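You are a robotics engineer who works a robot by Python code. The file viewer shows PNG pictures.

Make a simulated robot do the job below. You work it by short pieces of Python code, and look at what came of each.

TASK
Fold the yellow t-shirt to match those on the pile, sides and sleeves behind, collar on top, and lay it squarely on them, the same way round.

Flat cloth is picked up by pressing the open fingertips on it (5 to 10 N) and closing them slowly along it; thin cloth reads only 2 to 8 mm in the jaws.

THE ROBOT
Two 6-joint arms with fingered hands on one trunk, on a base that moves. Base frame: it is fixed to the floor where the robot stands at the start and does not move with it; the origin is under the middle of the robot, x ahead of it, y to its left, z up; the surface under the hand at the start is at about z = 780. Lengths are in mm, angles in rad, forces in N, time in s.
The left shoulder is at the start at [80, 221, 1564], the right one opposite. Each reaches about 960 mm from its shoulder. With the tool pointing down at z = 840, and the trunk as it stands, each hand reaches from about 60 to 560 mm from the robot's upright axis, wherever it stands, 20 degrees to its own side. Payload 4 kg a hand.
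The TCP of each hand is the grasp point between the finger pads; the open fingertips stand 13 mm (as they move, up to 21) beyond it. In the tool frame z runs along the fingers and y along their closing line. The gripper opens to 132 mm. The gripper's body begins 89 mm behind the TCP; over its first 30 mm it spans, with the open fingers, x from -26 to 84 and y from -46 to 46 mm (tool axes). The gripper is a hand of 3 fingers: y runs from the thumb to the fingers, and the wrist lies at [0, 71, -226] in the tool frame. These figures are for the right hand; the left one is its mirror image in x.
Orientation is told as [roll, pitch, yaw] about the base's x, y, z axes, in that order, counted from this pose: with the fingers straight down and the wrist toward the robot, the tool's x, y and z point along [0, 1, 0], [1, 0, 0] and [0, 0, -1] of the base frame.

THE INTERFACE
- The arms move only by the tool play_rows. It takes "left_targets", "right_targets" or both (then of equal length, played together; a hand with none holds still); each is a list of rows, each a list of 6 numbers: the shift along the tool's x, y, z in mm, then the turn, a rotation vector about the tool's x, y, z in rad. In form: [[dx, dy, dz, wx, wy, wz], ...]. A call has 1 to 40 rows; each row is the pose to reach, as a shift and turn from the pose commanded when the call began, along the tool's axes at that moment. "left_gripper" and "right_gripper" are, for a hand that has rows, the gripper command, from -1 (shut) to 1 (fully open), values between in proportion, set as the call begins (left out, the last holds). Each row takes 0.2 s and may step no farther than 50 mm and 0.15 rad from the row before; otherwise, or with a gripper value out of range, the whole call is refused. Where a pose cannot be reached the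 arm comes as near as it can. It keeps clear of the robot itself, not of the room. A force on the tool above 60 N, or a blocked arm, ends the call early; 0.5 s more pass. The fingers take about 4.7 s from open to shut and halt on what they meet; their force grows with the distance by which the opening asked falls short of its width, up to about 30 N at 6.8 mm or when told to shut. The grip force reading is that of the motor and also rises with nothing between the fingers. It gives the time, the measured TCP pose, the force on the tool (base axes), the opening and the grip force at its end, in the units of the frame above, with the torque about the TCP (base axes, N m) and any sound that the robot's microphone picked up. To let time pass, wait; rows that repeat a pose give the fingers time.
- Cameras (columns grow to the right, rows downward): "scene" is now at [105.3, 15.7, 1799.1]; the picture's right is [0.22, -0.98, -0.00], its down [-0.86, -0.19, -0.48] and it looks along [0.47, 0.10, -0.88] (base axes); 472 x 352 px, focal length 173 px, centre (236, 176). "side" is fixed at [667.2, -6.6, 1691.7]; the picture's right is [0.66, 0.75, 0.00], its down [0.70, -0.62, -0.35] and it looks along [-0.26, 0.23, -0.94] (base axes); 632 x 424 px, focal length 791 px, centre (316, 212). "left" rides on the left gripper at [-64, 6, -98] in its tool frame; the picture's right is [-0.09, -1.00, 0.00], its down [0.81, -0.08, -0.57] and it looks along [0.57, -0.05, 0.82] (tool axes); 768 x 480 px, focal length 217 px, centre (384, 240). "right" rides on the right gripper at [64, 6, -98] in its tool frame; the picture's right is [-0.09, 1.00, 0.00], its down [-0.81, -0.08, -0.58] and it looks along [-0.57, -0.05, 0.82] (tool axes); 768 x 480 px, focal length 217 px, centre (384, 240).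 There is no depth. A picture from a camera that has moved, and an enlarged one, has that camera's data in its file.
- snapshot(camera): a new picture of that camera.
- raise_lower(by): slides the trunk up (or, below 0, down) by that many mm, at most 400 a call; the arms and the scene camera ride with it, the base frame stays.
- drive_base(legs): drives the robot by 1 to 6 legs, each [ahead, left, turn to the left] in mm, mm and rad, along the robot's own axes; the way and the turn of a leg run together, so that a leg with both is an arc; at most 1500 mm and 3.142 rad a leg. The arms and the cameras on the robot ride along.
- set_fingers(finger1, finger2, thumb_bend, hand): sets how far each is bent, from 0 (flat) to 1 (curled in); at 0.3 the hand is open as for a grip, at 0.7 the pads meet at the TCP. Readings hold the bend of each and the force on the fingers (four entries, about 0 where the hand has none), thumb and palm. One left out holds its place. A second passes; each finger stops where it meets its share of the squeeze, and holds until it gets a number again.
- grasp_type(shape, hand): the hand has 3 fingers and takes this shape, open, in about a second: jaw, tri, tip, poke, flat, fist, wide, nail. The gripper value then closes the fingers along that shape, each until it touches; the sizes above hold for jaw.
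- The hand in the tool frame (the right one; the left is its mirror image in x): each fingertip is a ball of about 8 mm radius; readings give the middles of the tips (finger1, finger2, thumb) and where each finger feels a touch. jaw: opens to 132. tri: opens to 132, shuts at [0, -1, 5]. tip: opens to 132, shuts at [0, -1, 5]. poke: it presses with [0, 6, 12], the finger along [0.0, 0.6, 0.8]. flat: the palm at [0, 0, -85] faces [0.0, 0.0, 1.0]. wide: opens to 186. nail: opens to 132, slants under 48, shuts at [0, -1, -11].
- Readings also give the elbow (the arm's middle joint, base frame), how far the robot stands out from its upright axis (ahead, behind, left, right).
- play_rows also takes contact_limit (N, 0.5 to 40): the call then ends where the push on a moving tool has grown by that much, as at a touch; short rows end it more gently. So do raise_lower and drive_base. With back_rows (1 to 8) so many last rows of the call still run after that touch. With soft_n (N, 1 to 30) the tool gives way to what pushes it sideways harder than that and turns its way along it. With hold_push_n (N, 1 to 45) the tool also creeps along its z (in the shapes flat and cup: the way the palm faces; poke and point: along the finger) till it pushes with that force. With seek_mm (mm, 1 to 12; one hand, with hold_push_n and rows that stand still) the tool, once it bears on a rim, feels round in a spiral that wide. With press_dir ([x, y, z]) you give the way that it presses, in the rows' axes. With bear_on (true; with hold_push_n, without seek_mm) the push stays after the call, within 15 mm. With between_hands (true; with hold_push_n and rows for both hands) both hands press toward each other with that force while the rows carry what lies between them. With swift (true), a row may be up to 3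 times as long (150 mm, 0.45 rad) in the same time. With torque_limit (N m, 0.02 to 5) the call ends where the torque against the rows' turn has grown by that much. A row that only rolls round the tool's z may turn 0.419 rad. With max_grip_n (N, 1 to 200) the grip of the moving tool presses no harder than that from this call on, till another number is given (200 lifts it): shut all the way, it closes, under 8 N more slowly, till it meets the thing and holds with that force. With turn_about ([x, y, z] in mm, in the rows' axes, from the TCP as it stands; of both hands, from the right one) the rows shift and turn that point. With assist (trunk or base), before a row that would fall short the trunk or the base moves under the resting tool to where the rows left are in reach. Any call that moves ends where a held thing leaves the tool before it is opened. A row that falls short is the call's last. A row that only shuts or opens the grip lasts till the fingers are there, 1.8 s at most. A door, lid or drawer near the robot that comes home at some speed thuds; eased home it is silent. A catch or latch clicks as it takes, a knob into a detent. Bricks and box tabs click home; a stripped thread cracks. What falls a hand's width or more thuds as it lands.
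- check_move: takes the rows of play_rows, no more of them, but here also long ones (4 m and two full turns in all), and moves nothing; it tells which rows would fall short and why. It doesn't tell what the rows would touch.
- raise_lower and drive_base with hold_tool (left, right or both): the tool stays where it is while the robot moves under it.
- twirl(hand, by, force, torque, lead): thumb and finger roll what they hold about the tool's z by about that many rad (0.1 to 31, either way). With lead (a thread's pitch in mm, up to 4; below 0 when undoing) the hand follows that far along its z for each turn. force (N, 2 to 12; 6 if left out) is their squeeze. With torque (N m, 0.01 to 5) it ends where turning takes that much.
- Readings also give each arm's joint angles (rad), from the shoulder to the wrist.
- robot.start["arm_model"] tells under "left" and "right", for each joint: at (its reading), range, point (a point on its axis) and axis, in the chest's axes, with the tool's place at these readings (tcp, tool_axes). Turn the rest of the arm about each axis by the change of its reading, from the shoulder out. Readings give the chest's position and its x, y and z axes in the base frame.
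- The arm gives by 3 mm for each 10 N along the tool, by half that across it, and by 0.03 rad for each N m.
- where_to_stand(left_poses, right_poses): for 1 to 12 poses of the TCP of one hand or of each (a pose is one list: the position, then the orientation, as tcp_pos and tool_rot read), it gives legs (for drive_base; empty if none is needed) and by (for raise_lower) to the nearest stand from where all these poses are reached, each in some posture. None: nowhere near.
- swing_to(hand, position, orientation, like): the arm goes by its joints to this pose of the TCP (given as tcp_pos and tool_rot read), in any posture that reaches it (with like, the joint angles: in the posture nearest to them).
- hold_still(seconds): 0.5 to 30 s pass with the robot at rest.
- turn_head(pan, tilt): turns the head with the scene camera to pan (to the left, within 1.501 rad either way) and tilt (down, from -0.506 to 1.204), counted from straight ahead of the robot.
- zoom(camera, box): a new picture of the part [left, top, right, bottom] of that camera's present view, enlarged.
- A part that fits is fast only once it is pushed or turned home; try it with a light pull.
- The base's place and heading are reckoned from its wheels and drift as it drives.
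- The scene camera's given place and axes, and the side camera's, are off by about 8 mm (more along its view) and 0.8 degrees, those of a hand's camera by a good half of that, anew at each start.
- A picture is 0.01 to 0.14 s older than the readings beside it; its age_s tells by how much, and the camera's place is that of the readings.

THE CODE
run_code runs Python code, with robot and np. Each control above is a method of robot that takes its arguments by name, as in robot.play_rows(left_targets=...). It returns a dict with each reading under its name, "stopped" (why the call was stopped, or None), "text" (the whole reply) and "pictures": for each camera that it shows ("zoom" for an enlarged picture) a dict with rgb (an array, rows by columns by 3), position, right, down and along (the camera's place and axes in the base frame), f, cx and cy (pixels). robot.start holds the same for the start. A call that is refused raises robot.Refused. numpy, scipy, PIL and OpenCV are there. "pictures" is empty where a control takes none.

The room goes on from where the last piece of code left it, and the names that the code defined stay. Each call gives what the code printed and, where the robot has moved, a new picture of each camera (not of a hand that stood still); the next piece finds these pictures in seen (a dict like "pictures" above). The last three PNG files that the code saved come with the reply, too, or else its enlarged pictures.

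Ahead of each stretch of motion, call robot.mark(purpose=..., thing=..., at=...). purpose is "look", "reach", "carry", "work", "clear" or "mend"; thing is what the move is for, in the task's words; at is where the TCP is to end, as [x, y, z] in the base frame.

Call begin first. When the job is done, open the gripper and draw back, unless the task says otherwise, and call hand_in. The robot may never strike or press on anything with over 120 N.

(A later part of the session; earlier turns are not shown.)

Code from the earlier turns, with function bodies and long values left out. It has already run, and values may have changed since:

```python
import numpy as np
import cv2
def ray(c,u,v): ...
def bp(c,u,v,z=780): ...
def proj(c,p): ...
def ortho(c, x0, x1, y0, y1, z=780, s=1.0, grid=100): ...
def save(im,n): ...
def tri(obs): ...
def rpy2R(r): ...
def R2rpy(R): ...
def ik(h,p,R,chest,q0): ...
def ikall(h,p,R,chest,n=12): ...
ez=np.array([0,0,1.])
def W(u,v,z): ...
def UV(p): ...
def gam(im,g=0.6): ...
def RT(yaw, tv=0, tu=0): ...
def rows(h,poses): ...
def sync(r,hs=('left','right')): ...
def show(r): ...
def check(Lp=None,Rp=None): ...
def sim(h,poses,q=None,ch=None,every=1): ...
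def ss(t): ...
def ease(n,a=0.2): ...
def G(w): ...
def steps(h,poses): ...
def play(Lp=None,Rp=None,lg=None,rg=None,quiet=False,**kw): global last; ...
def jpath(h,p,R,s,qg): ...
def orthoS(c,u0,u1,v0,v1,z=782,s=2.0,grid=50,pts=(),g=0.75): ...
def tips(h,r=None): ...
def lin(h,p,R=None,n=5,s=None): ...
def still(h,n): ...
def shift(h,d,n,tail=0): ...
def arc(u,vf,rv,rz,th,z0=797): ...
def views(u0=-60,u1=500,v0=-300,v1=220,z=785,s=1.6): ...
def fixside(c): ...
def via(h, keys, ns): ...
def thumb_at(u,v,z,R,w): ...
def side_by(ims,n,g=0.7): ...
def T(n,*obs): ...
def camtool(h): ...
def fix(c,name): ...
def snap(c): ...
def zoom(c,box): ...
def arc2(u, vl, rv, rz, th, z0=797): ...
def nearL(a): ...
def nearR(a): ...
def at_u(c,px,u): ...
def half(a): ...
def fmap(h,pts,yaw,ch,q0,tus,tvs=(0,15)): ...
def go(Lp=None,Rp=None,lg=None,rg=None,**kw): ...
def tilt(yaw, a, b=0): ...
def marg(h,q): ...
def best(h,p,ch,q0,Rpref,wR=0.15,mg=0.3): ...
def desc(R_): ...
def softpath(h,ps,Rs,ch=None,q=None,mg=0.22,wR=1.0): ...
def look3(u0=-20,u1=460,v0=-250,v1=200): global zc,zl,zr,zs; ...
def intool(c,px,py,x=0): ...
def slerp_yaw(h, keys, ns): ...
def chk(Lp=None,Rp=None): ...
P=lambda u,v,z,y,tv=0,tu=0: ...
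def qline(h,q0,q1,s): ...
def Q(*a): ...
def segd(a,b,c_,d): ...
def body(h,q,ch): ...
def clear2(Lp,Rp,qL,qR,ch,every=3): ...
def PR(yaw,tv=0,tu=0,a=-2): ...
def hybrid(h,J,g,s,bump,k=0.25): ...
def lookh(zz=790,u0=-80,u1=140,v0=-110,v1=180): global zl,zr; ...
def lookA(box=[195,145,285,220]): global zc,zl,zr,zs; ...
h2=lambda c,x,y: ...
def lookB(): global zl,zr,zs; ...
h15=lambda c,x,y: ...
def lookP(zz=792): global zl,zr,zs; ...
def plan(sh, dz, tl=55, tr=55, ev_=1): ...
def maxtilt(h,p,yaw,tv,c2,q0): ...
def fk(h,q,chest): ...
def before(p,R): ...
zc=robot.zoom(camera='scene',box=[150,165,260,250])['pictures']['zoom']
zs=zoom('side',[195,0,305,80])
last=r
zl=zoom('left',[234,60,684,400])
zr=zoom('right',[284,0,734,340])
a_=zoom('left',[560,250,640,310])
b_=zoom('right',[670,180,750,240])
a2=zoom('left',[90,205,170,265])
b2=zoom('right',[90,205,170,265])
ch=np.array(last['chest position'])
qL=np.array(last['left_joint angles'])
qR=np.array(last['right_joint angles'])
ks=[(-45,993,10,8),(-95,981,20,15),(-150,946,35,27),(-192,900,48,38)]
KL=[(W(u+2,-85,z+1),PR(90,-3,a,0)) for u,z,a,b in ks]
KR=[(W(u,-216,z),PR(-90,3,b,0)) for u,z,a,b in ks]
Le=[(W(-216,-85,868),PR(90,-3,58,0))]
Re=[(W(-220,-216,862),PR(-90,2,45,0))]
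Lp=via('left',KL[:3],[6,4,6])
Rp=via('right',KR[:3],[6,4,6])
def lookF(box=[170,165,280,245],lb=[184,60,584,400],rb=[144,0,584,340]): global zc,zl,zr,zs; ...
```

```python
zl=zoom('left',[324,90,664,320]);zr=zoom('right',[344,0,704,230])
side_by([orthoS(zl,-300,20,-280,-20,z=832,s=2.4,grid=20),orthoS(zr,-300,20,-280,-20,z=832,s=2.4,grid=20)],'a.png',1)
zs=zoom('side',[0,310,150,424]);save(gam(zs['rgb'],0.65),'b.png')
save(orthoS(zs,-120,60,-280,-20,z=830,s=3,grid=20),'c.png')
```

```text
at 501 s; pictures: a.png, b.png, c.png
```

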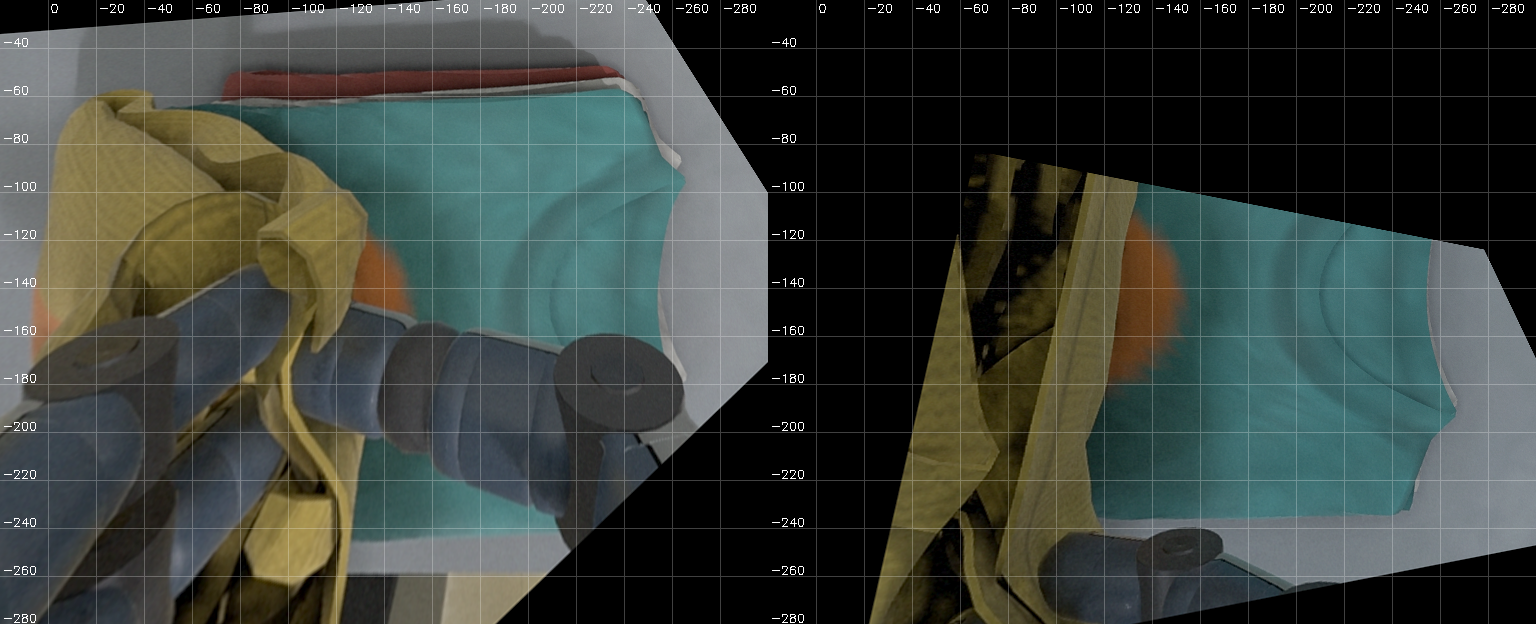

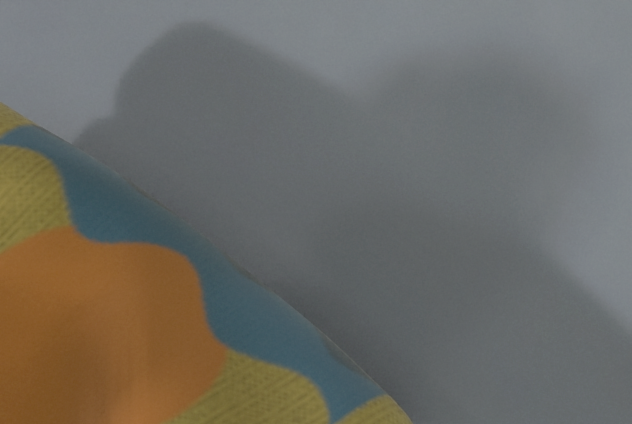

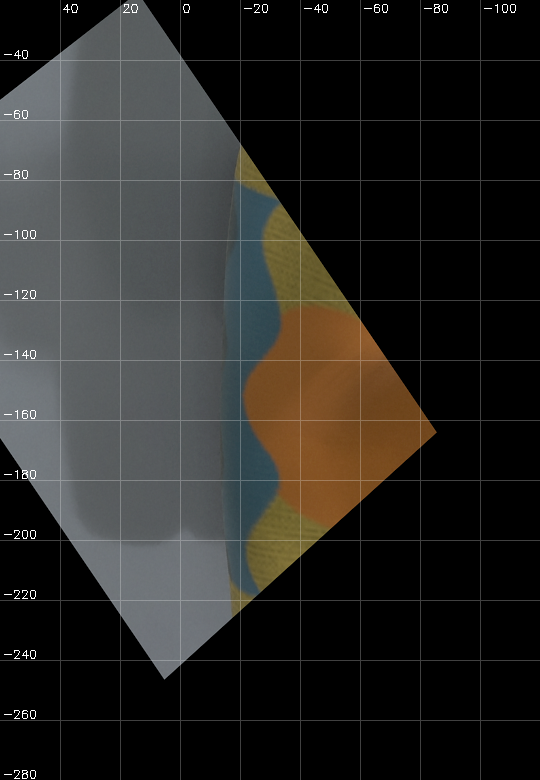

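```python
Lp=via('left',[(W(-190,-85,903),PR(90,-3,48,0)),(W(-213,-85,872),PR(90,-3,57,0))],[5,6])
Rp=via('right',[(W(-192,-215,900),PR(-90,3,38,0)),(W(-216,-215,866),PR(-90,2,45,0))],[5,6])
r=go(Lp,Rp)
print(tips('left').round(),tips('right').round())
lookF(lb=[184,60,584,400],rb=[184,0,584,340])
zs=zoom('side',[0,310,150,424])
def foldedge():
    zs=zoom('side',[0,310,150,424]);im=orthoS(zs,-120,60,-280,-20,z=840,s=2,grid=20);return im
im=foldedge();side_by([im,cv2.resize(zc['rgb'],(697,520))],'c.png',1)
```

```text
t 503.5 stopped None chest [-6.6, -248.3, 1444.1]
left uvz [-215.99  -86.08  872.  ] rot [  5.1 -57.1  99.8] F [-1.6, 0.6, 0.9] w 4.2 gf 11.7 q [-0.475, 0.565, 0.0, 0.841, -0.122, -1.684, 2.571]
   tips [[-11.2, -1.5, 4.0], [12.5, -0.9, 3.7], [-0.1, -15.6, 1.9]] ff [0.1, 0.1, 0.1, 0.0, 0.0, 0.1]
right uvz [-218.51 -216.37  865.6 ] rot [  2.9  45.  -74. ] F [1.8, -1.8, 0.2] w 3.0 gf 12.1 q [-0.141, 0.124, 0.0, 1.26, 1.405, -1.927, 1.3]
   tips [[12.3, 8.6, 3.8], [-12.1, 8.0, 5.1], [0.2, -8.9, 3.4]] ff [0.0, 0.1, 0.0, 0.0, 0.1, 0.0]
[[-213.  -75.  868.]
 [-213.  -99.  870.]
 [-223.  -87.  858.]] [[-222. -204.  857.]
 [-220. -228.  856.]
 [-210. -216.  869.]]
at 504 s; pictures: scene, right, left, side, a.png, b.png, c.png
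```

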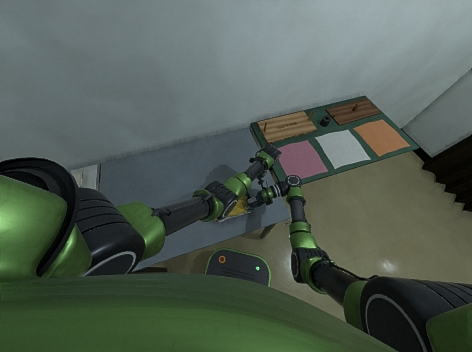

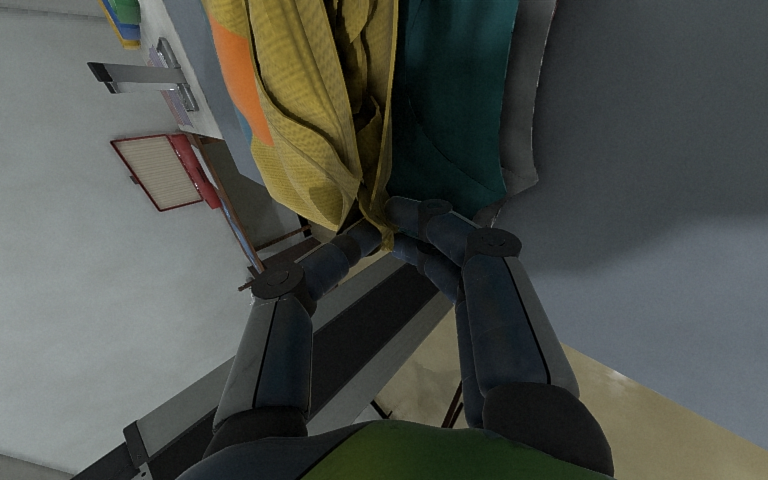

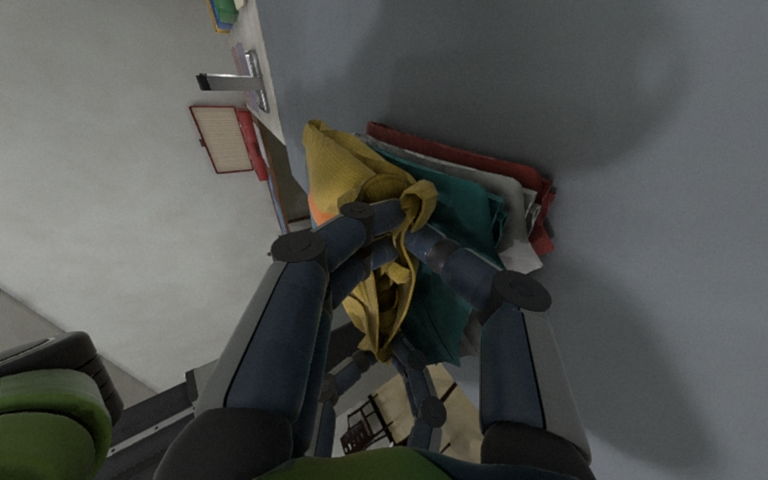

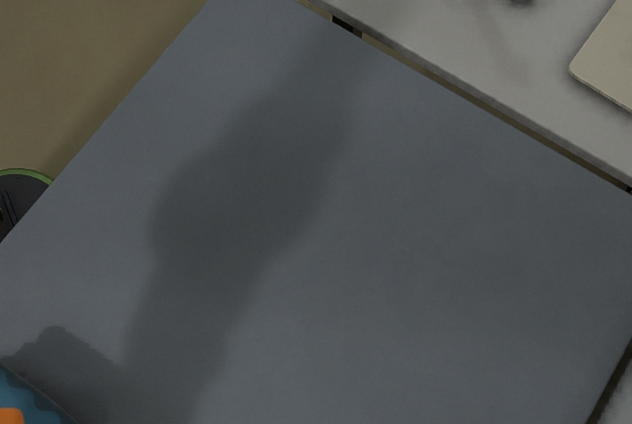

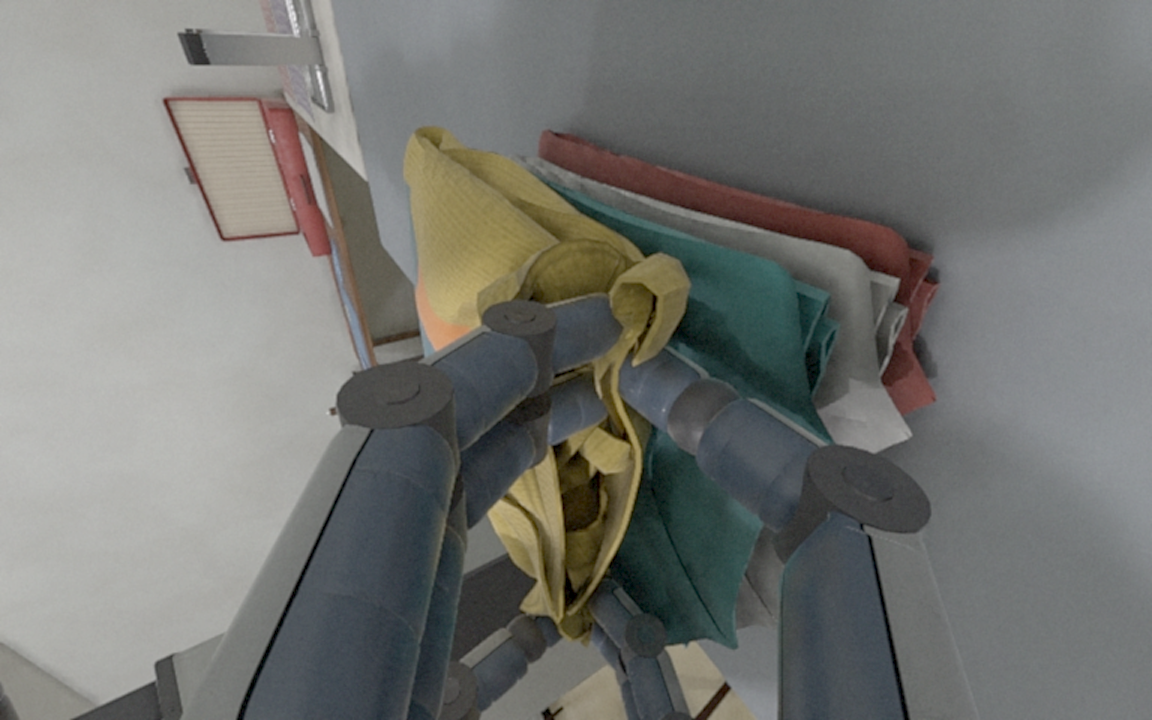

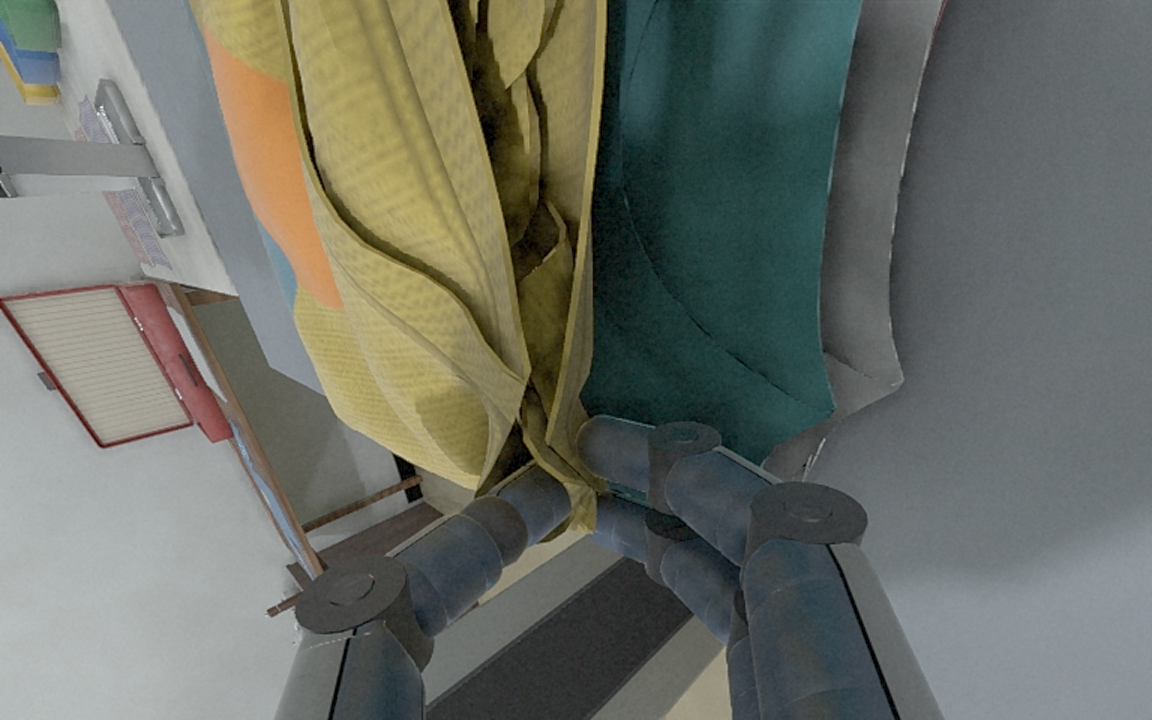

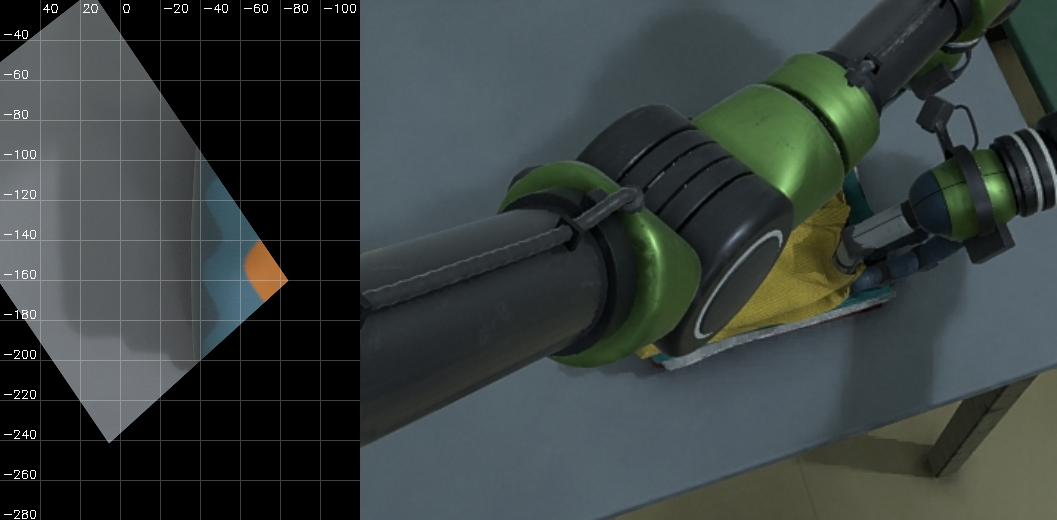

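```python
T('near neck',h15(zl,563,617),h15(zr,527,380))
T('near shoulder',h15(zl,521,610),h15(zr,478,493))
T('teal near neck',h15(zl,735,648),h15(zr,833,410))
print('far fold corner',[UV(bp(zl,425/1.5,128/1.5,z)).round().tolist() for z in (835,845,855)])
print('near fold corner',[UV(bp(zr,335/1.5,415/1.5,z)).round().tolist() for z in (835,845,855)])
zl2=zoom('left',[320,270,440,380]);zr2=zoom('right',[240,120,420,270])
save(gam(cv2.resize(zl2['rgb'],None,fx=1.5,fy=1.5,interpolation=cv2.INTER_CUBIC),0.6),'a.png');save(gam(cv2.resize(zr2['rgb'],None,fx=1.5,fy=1.5,interpolation=cv2.INTER_CUBIC),0.6),'b.png')
zc=robot.zoom(camera='scene',box=[215,180,275,225])['pictures']['zoom']
save(gam(cv2.resize(zc['rgb'],None,fx=2,fy=2,interpolation=cv2.INTER_CUBIC),0.7),'c.png')
```

```text
near neck [-230.38 -176.78  885.7 ] [0.6, 0.6]
near shoulder [-206.48 -208.89  888.9 ] [1.9, 1.9]
teal near neck [-266.85 -190.85  834.7 ] [0.9, 0.9]
far fold corner [[25.0, -65.0, 835.0], [-8.0, -60.0, 845.0], [-41.0, -55.0, 855.0]]
near fold corner [[90.0, -276.0, 835.0], [52.0, -263.0, 845.0], [13.0, -251.0, 855.0]]
at 504 s; pictures: a.png, b.png, c.png
```

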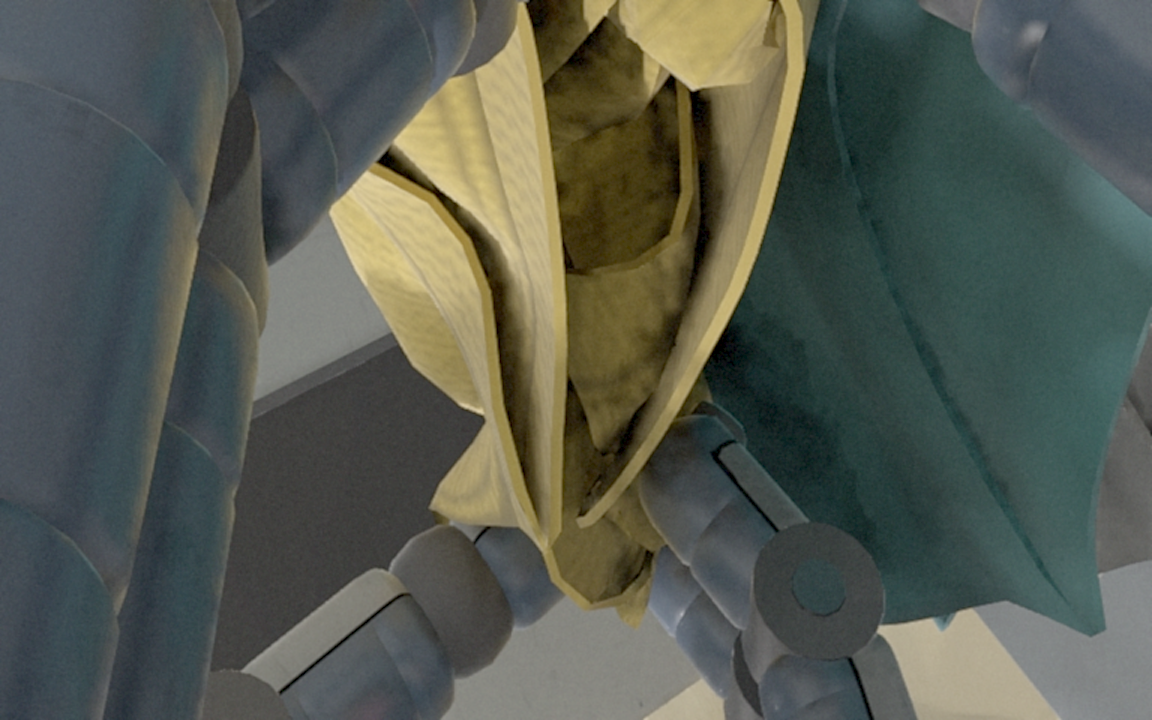

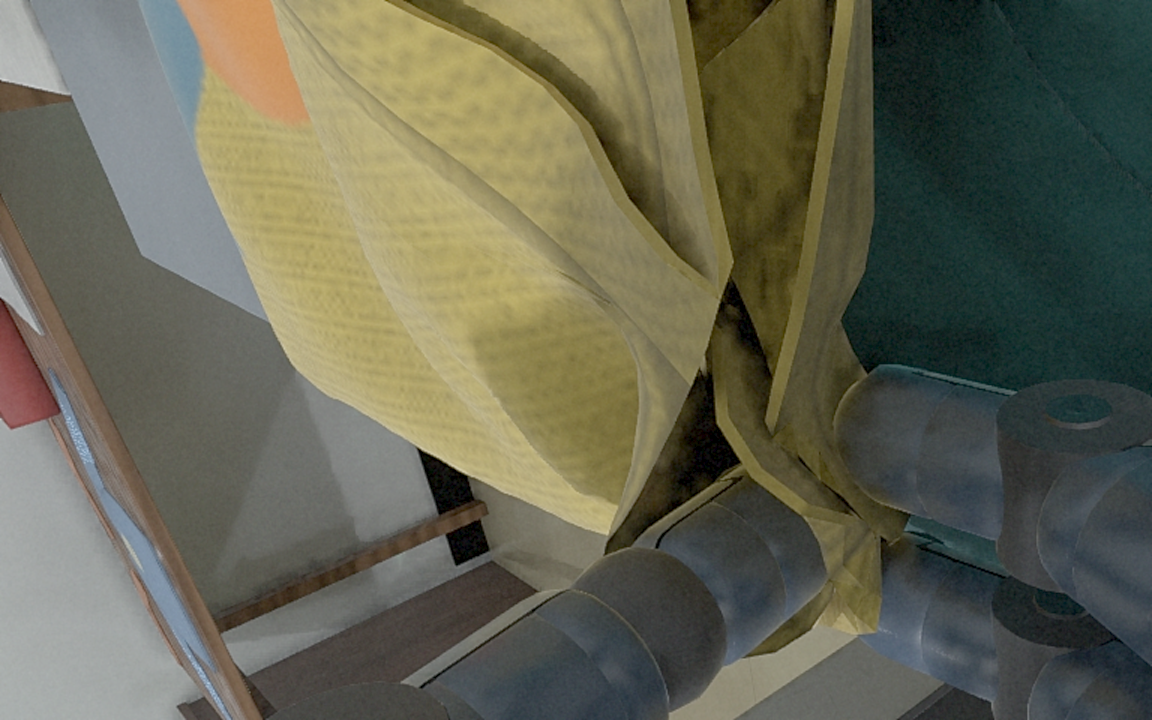

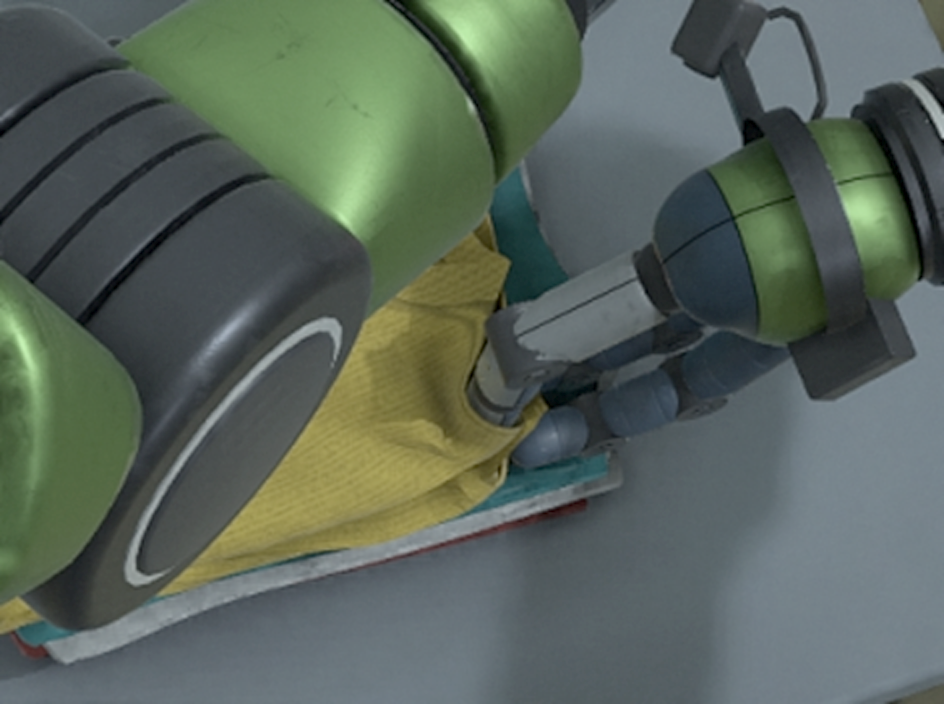

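```python
r=go(lin('left',W(-229,-85,868),PR(90,-3,57,0),4),lin('right',W(-231,-217,860),PR(-90,2,44,0),4))
robot.mark(purpose='clear',thing='yellow t-shirt',at=W(-285,-217,880).tolist())
r=go(shift('left',ez*3,2,3),shift('right',ez*3,2,3),lg=G(18),rg=G(18),quiet=True)
Lp=via('left',[(W(-262,-85,872),PR(90,-3,52,0)),(W(-290,-85,890),PR(90,-3,42,0))],[4,4])
Rp=via('right',[(W(-262,-218,865),PR(-90,2,38,0)),(W(-290,-218,886),PR(-90,2,26,0))],[4,4])
clear2(Lp,Rp,np.array(last['left_joint angles']),np.array(last['right_joint angles']),ch,4)
r=go(Lp,Rp)
lookF(box=[205,165,285,230],lb=[184,60,584,400],rb=[144,0,544,340])
```

```text
t 505.5 stopped None chest [-6.8, -248.1, 1444.1]
left uvz [-231.66  -86.53  868.2 ] rot [  5.2 -57.1  99.8] F [-0.8, 0.7, 1.5] w 4.2 gf 12.1 q [-0.49, 0.635, 0.0, 0.707, -0.117, -1.623, 2.594]
   tips [[-11.2, -1.5, 4.0], [12.5, -0.9, 3.7], [-0.1, -15.6, 1.9]] ff [0.0, 0.0, 0.0, 0.1, 0.0, 0.0]
right uvz [-233.49 -218.72  860.4 ] rot [  3.1  44.2 -73.4] F [1.2, -0.5, 2.6] w 2.7 gf 11.7 q [-0.112, 0.14, 0.0, 1.232, 1.377, -1.958, 1.272]
   tips [[12.3, 8.6, 3.8], [-12.1, 8.0, 5.1], [0.2, -8.9, 3.4]] ff [1.3, 0.0, 0.0, 0.0, 0.0, 0.0]
0 err 0 0 [-0.49  0.68  0.63 -0.1  -1.59  2.6 ] [-0.1   0.15  1.23  1.36 -1.97  1.28] clr 8 hand cam dq 0.10 0.02
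4 err 0 0 [-0.5   0.71  0.64 -0.04 -1.52  2.6 ] [-0.06  0.14  1.34  1.24 -1.99  1.32] clr 11 hand cam dq 0.06 0.05
7 err 0 0 [-0.49  0.64  0.85  0.03 -1.56  2.59] [-0.07  0.12  1.51  1.13 -2.    1.4 ] clr 13 hand cam dq 0.03 0.03
worst (np.float64(8.326188925492175), 'hand', 'cam', 0)
t 510.0 stopped None chest [-6.5, -248.7, 1444.1]
left uvz [-292.63  -86.49  889.4 ] rot [  3.9 -42.  101.6] F [-0.3, -0.1, 0.0] w 18.6 gf 0.1 q [-0.494, 0.609, 0.0, 0.92, 0.023, -1.583, 2.595]
   tips [[-12.8, 16.9, 5.1], [12.0, 17.7, 4.3], [-0.1, -17.8, 4.2]] ff [0.1, 0.0, 0.1, 0.0, 0.1, 0.0]
right uvz [-293.15 -219.38  885.8 ] rot [  2.6  26.2 -74.8] F [0.9, -0.6, 0.1] w 20.1 gf 0.1 q [-0.077, 0.101, 0.0, 1.532, 1.141, -1.991, 1.4]
   tips [[11.7, 16.9, 4.8], [-11.5, 17.0, 5.2], [0.6, -18.3, 3.9]] ff [0.0, 0.0, 0.1, 0.0, 0.0, 0.0]
at 510 s; pictures: scene, right, left, side, a.png, b.png, c.png
```

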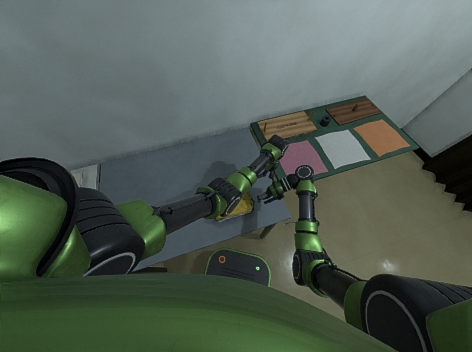

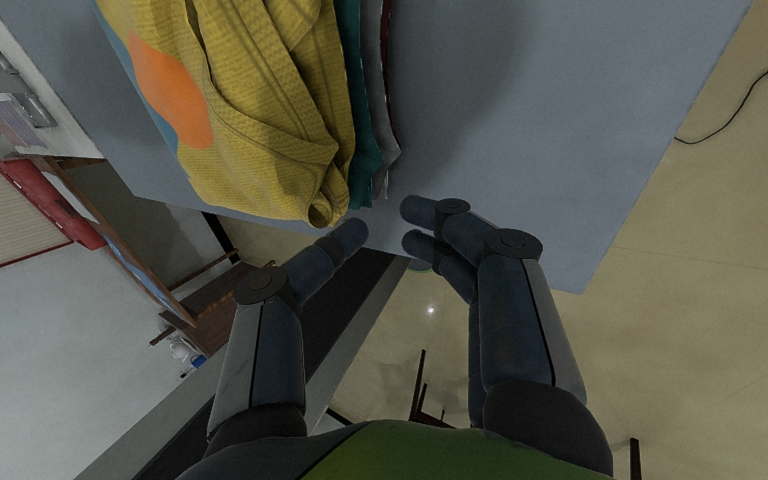

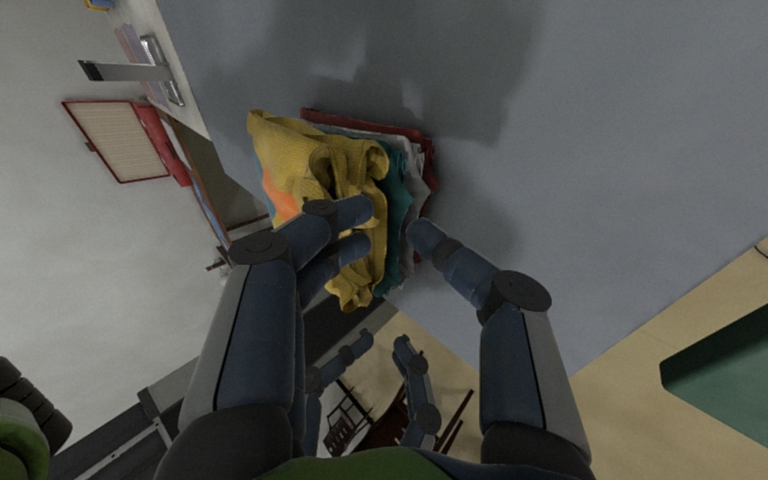

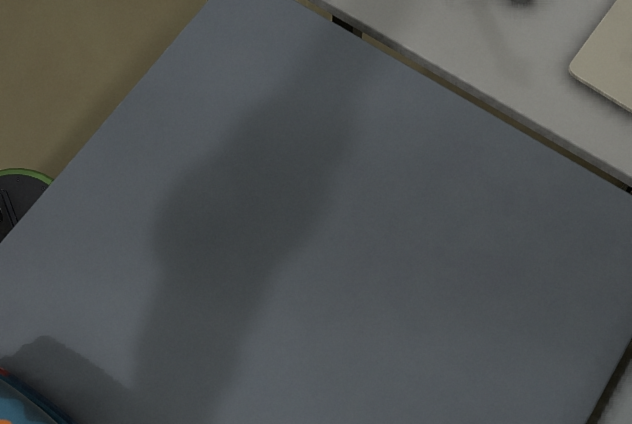

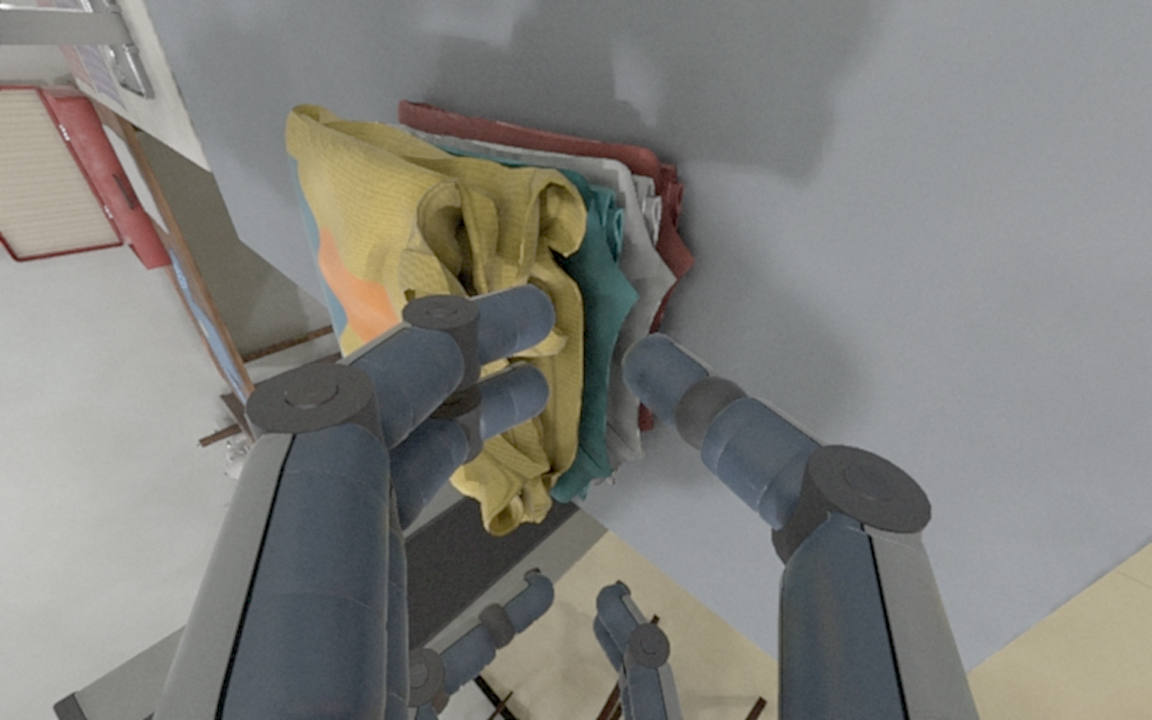

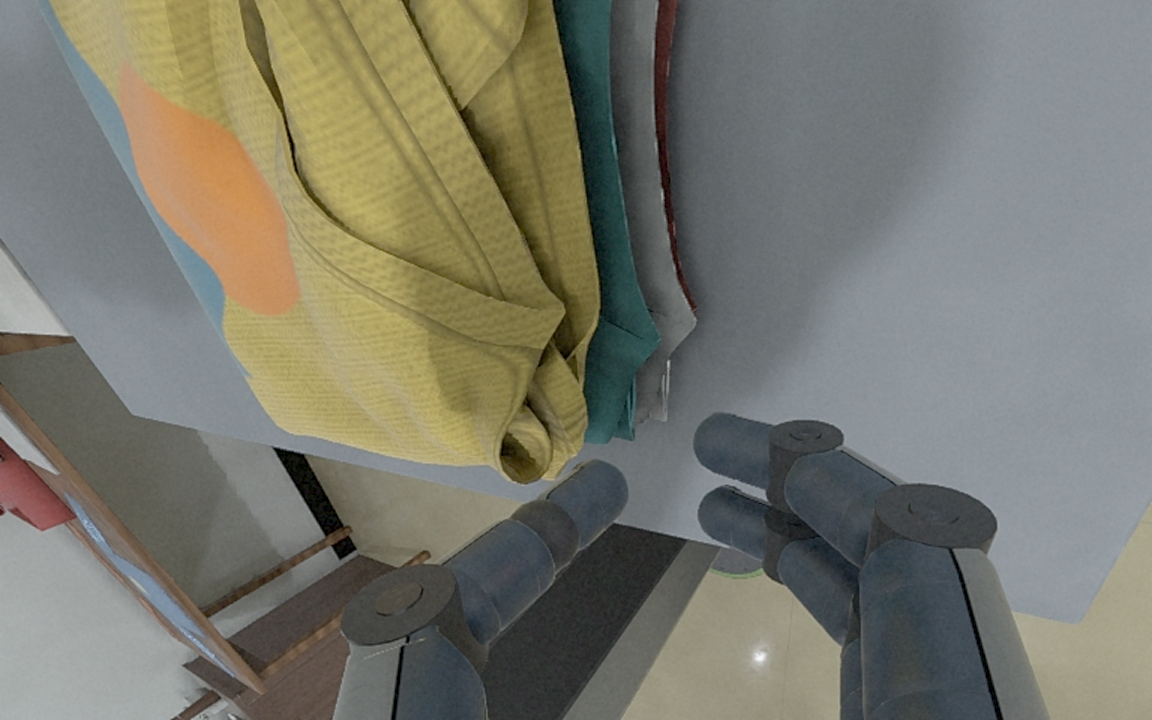

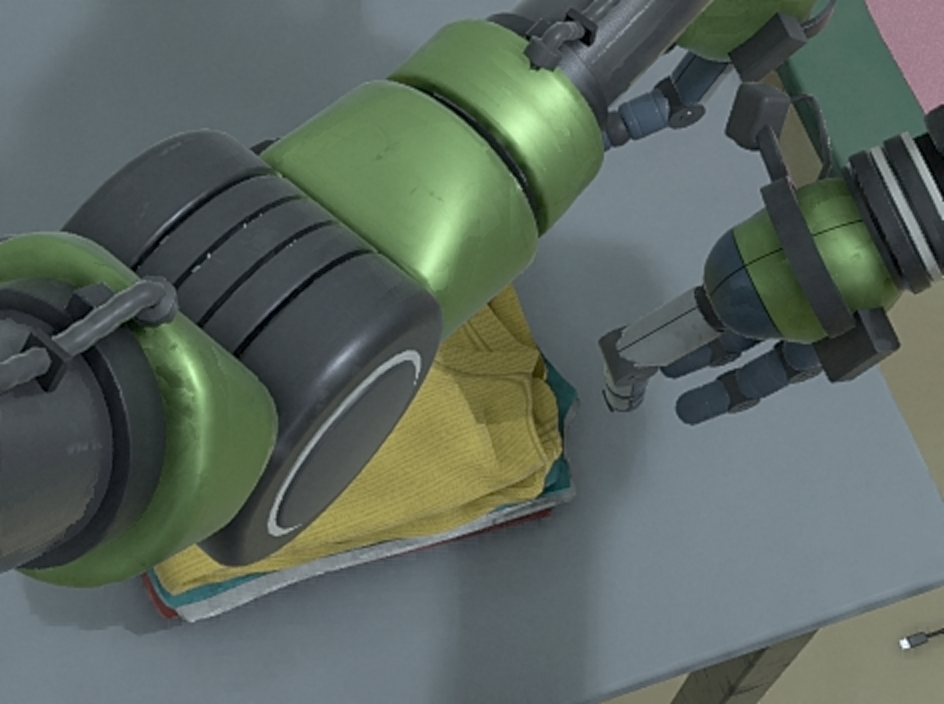

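```python
T('near neck',h15(zl,517,470),h15(zr,563,308)) if False else None
zl=zoom('left',[234,90,454,330]);zr=zoom('right',[84,0,424,240])
save(gam(cv2.resize(zl['rgb'],None,fx=2,fy=2,interpolation=cv2.INTER_CUBIC),0.6),'a.png');save(gam(cv2.resize(zr['rgb'],None,fx=2,fy=2,interpolation=cv2.INTER_CUBIC),0.6),'b.png')
save(foldedge(),'c.png')
```

```text
at 510 s; pictures: a.png, b.png, c.png
```

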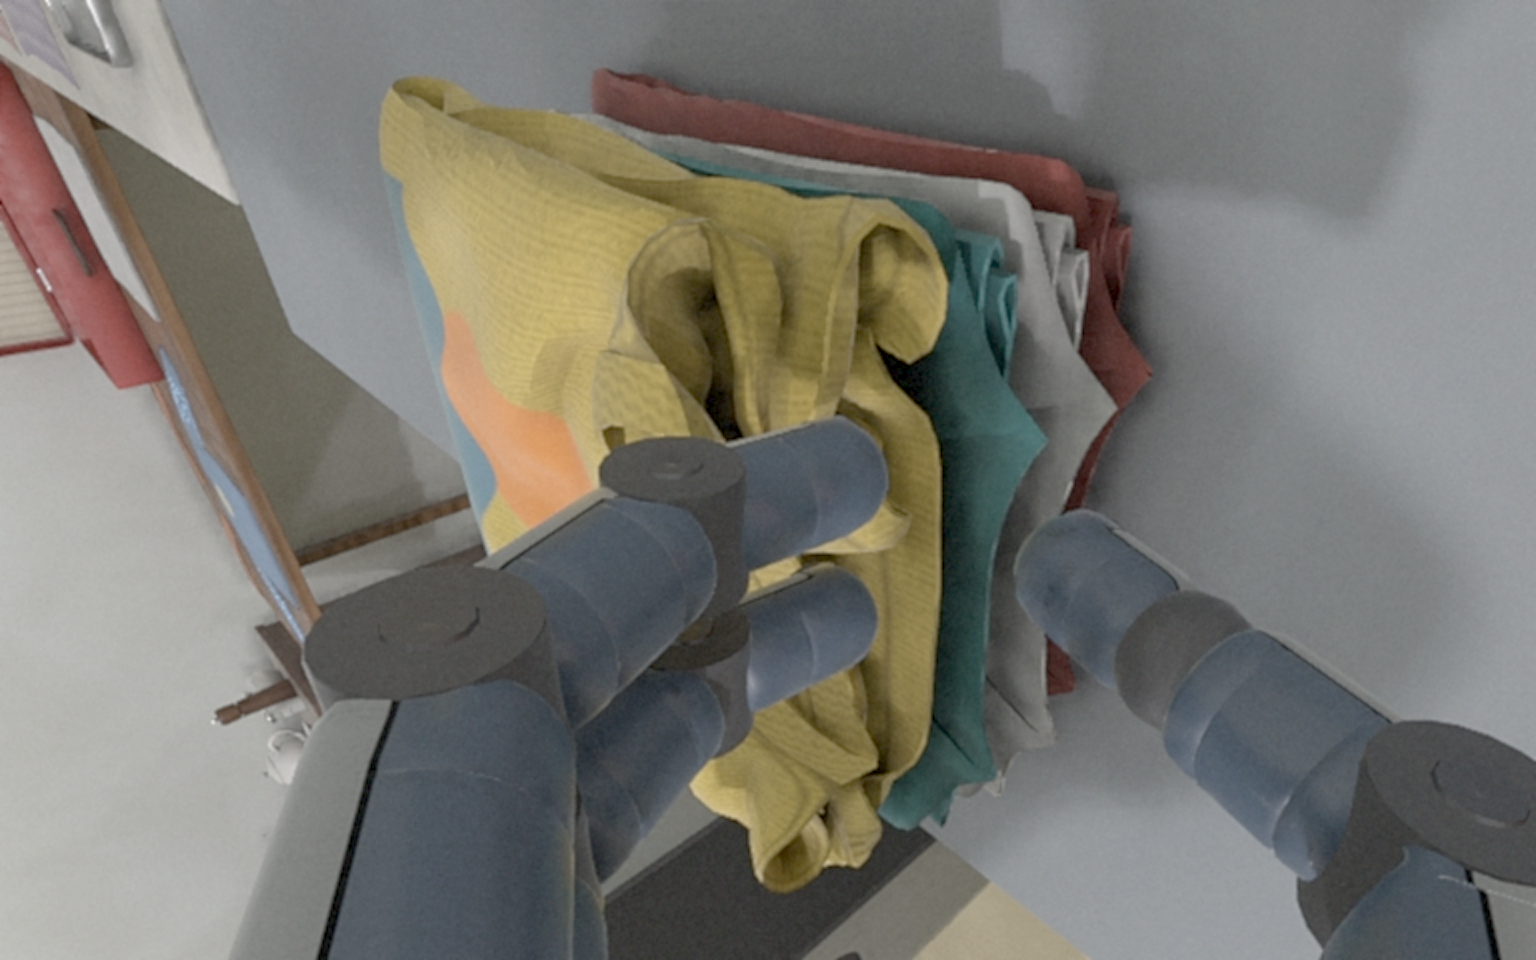

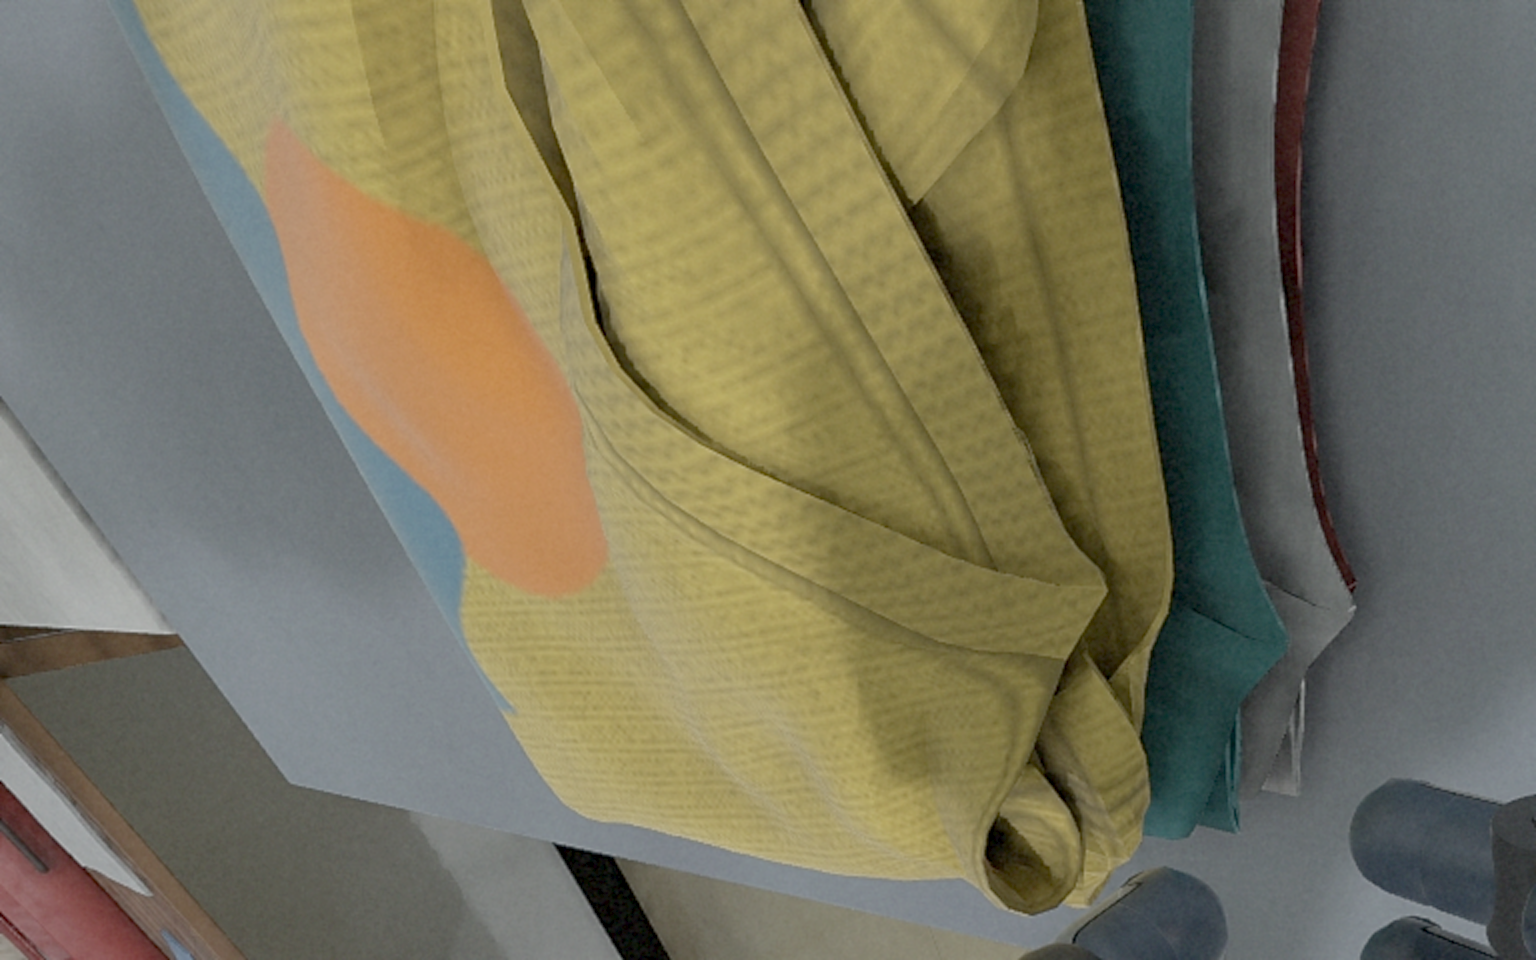

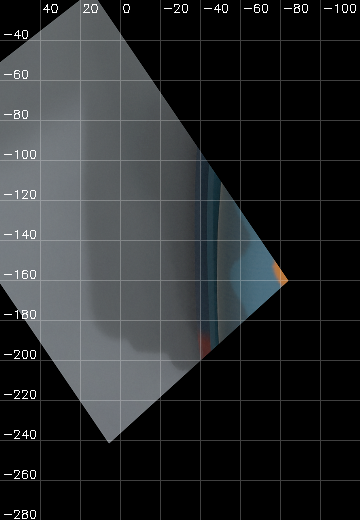

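```python
T('near neck',h2(zl,876,762),h2(zr,1106,585))
T('near shoulder loop',h2(zl,785,890),h2(zr,1030,914))
T('near hem corner',h2(zl,860,866),h2(zr,1090,905))
T('hem kink',h2(zl,880,778),h2(zr,1112,682))
T('teal near neck',h2(zl,995,778),h2(zr,1286,650))
for n_,px in [('far shoulder loop top',(660,235)),('far shoulder',(705,222)),('collar seam far',(605,350)),('far hem corner',(880,205)),('hem loop',(915,360)),('teal far neck',(1045,440)),('teal far sh',(935,205)),('fold far',(410,80)),('notch',(612,430))]:
    print(n_,[UV(bp(zl,px[0]/2,px[1]/2,z)).round().tolist() for z in (835,845,855,865,875,885)])
print(UV(zl['position']),UV(zr['position']))
for z in (855,865,875): print(z,[UV(bp(zr,x/2,y/2,z)).round().tolist() for x,y in[(805,0),(500,0),(600,335),(1085,0),(915,205)]])
```

```text
near neck [-253.25 -176.89  862.1 ] [1.1, 1.1]
near shoulder loop [-235.57 -230.08  878.7 ] [1.1, 1.1]
near hem corner [-236.8  -238.64  857.4 ] [3.6, 3.6]
hem kink [-246.17 -194.29  854.6 ] [0.0, 0.0]
teal near neck [-269.02 -193.26  833.2 ] [0.8, 0.8]
far shoulder loop top [[-142.0, -82.0, 835.0], [-158.0, -77.0, 845.0], [-173.0, -73.0, 855.0], [-189.0, -68.0, 865.0], [-205.0, -63.0, 875.0], [-221.0, -58.0, 885.0]]
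far shoulder [[-162.0, -75.0, 835.0], [-177.0, -71.0, 845.0], [-191.0, -66.0, 855.0], [-205.0, -62.0, 865.0], [-220.0, -57.0, 875.0], [-234.0, -53.0, 885.0]]
collar seam far [[-102.0, -126.0, 835.0], [-121.0, -117.0, 845.0], [-140.0, -109.0, 855.0], [-159.0, -101.0, 865.0], [-178.0, -93.0, 875.0], [-197.0, -85.0, 885.0]]
far hem corner [[-222.0, -59.0, 835.0], [-232.0, -56.0, 845.0], [-242.0, -53.0, 855.0], [-252.0, -50.0, 865.0], [-262.0, -47.0, 875.0], [-271.0, -43.0, 885.0]]
hem loop [[-234.0, -88.0, 835.0], [-243.0, -83.0, 845.0], [-252.0, -77.0, 855.0], [-261.0, -72.0, 865.0], [-269.0, -67.0, 875.0], [-278.0, -61.0, 885.0]]
teal far neck [[-269.0, -93.0, 835.0], [-275.0, -88.0, 845.0], [-281.0, -82.0, 855.0], [-288.0, -76.0, 865.0], [-294.0, -70.0, 875.0], [-300.0, -64.0, 885.0]]
teal far sh [[-237.0, -57.0, 835.0], [-245.0, -54.0, 845.0], [-254.0, -51.0, 855.0], [-263.0, -48.0, 865.0], [-272.0, -45.0, 875.0], [-280.0, -42.0, 885.0]]
fold far [[-3.0, -63.0, 835.0], [-30.0, -60.0, 845.0], [-56.0, -56.0, 855.0], [-83.0, -53.0, 865.0], [-109.0, -49.0, 875.0], [-135.0, -46.0, 885.0]]
notch [[-97.0, -155.0, 835.0], [-117.0, -145.0, 845.0], [-136.0, -134.0, 855.0], [-155.0, -124.0, 865.0], [-174.0, -113.0, 875.0], [-194.0, -103.0, 885.0]]
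[-352.05  -17.16  967.1 ] [-345.33 -155.06  977.5 ]
855 [[-217.0, -105.0, 855.0], [-152.0, -93.0, 855.0], [-142.0, -135.0, 855.0], [-261.0, -114.0, 855.0], [-227.0, -128.0, 855.0]]
865 [[-227.0, -109.0, 865.0], [-168.0, -98.0, 865.0], [-158.0, -136.0, 865.0], [-268.0, -117.0, 865.0], [-237.0, -130.0, 865.0]]
875 [[-238.0, -113.0, 875.0], [-183.0, -103.0, 875.0], [-175.0, -138.0, 875.0], [-275.0, -121.0, 875.0], [-247.0, -132.0, 875.0]]
at 510 s; pictures: none, as the robot has not moved
```

```python
robot.mark(purpose='mend',thing='yellow t-shirt collar',at=W(-235,-85,880).tolist())
Lp=via('left',[(W(-243,-82,935),PR(90,-3,12,0))],[9]);Rp=via('right',[(W(-262,-212,930),PR(-90,3,6,0))],[9])
clear2(Lp,Rp,np.array(last['left_joint angles']),np.array(last['right_joint angles']),ch,4)
r=go(Lp,Rp)
def lookT(zz=865,lb=[164,60,484,330],rb=[104,0,464,270],box=[205,165,285,230]):
    global zl,zr,zc
    zl=zoom('left',lb);zr=zoom('right',rb)
    save(gam(cv2.resize(zl['rgb'],None,fx=2,fy=2,interpolation=cv2.INTER_CUBIC),0.6),'a.png');save(gam(cv2.resize(zr['rgb'],None,fx=2,fy=2,interpolation=cv2.INTER_CUBIC),0.6),'b.png')
    side_by([orthoS(zl,-300,-20,-270,-30,z=zz,s=2.6,grid=20),orthoS(zr,-300,-20,-270,-30,z=zz,s=2.6,grid=20)],'c.png',1)
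lookT()
```

```text
0 err 0 0 [-0.49  0.62  0.9   0.04 -1.57  2.59] [-0.08  0.11  1.52  1.13 -2.    1.4 ] clr 12 hand cam dq 0.02 0.01
4 err 0 0 [-0.39  0.37  1.42  0.21 -1.61  2.53] [-0.19  0.07  1.73  0.99 -1.95  1.53] clr 10 hand cam dq 0.13 0.06
8 err 0 0 [-0.3   0.24  1.67  0.36 -1.57  2.47] [-0.29  0.05  1.85  0.86 -1.93  1.62] clr 12 hand cam dq 0.02 0.01
worst (np.float64(10.312478200892173), 'hand', 'cam', 4)
t 512.3 stopped None chest [-6.9, -247.7, 1444.1]
left uvz [-245.37  -83.71  934.4 ] rot [  2.8 -12.  103.5] F [1.5, -0.3, -0.8] w 18.6 gf 0.1 q [-0.295, 0.222, 0.0, 1.707, 0.358, -1.583, 2.473]
   tips [[-12.8, 16.9, 5.1], [12.0, 17.7, 4.3], [-0.1, -17.8, 4.2]] ff [0.1, 0.0, 0.0, 0.0, 0.0, 0.1]
right uvz [-264.38 -213.23  929.7 ] rot [  3.2   6.4 -75.6] F [0.0, -0.3, -0.4] w 20.1 gf 0.2 q [-0.302, 0.04, 0.0, 1.864, 0.862, -1.922, 1.625]
   tips [[11.7, 16.9, 4.8], [-11.5, 17.0, 5.2], [0.6, -18.3, 3.9]] ff [0.0, 0.0, 0.0, 0.0, 0.1, 0.1]
at 512 s; pictures: scene, right, left, side, a.png, b.png, c.png
```

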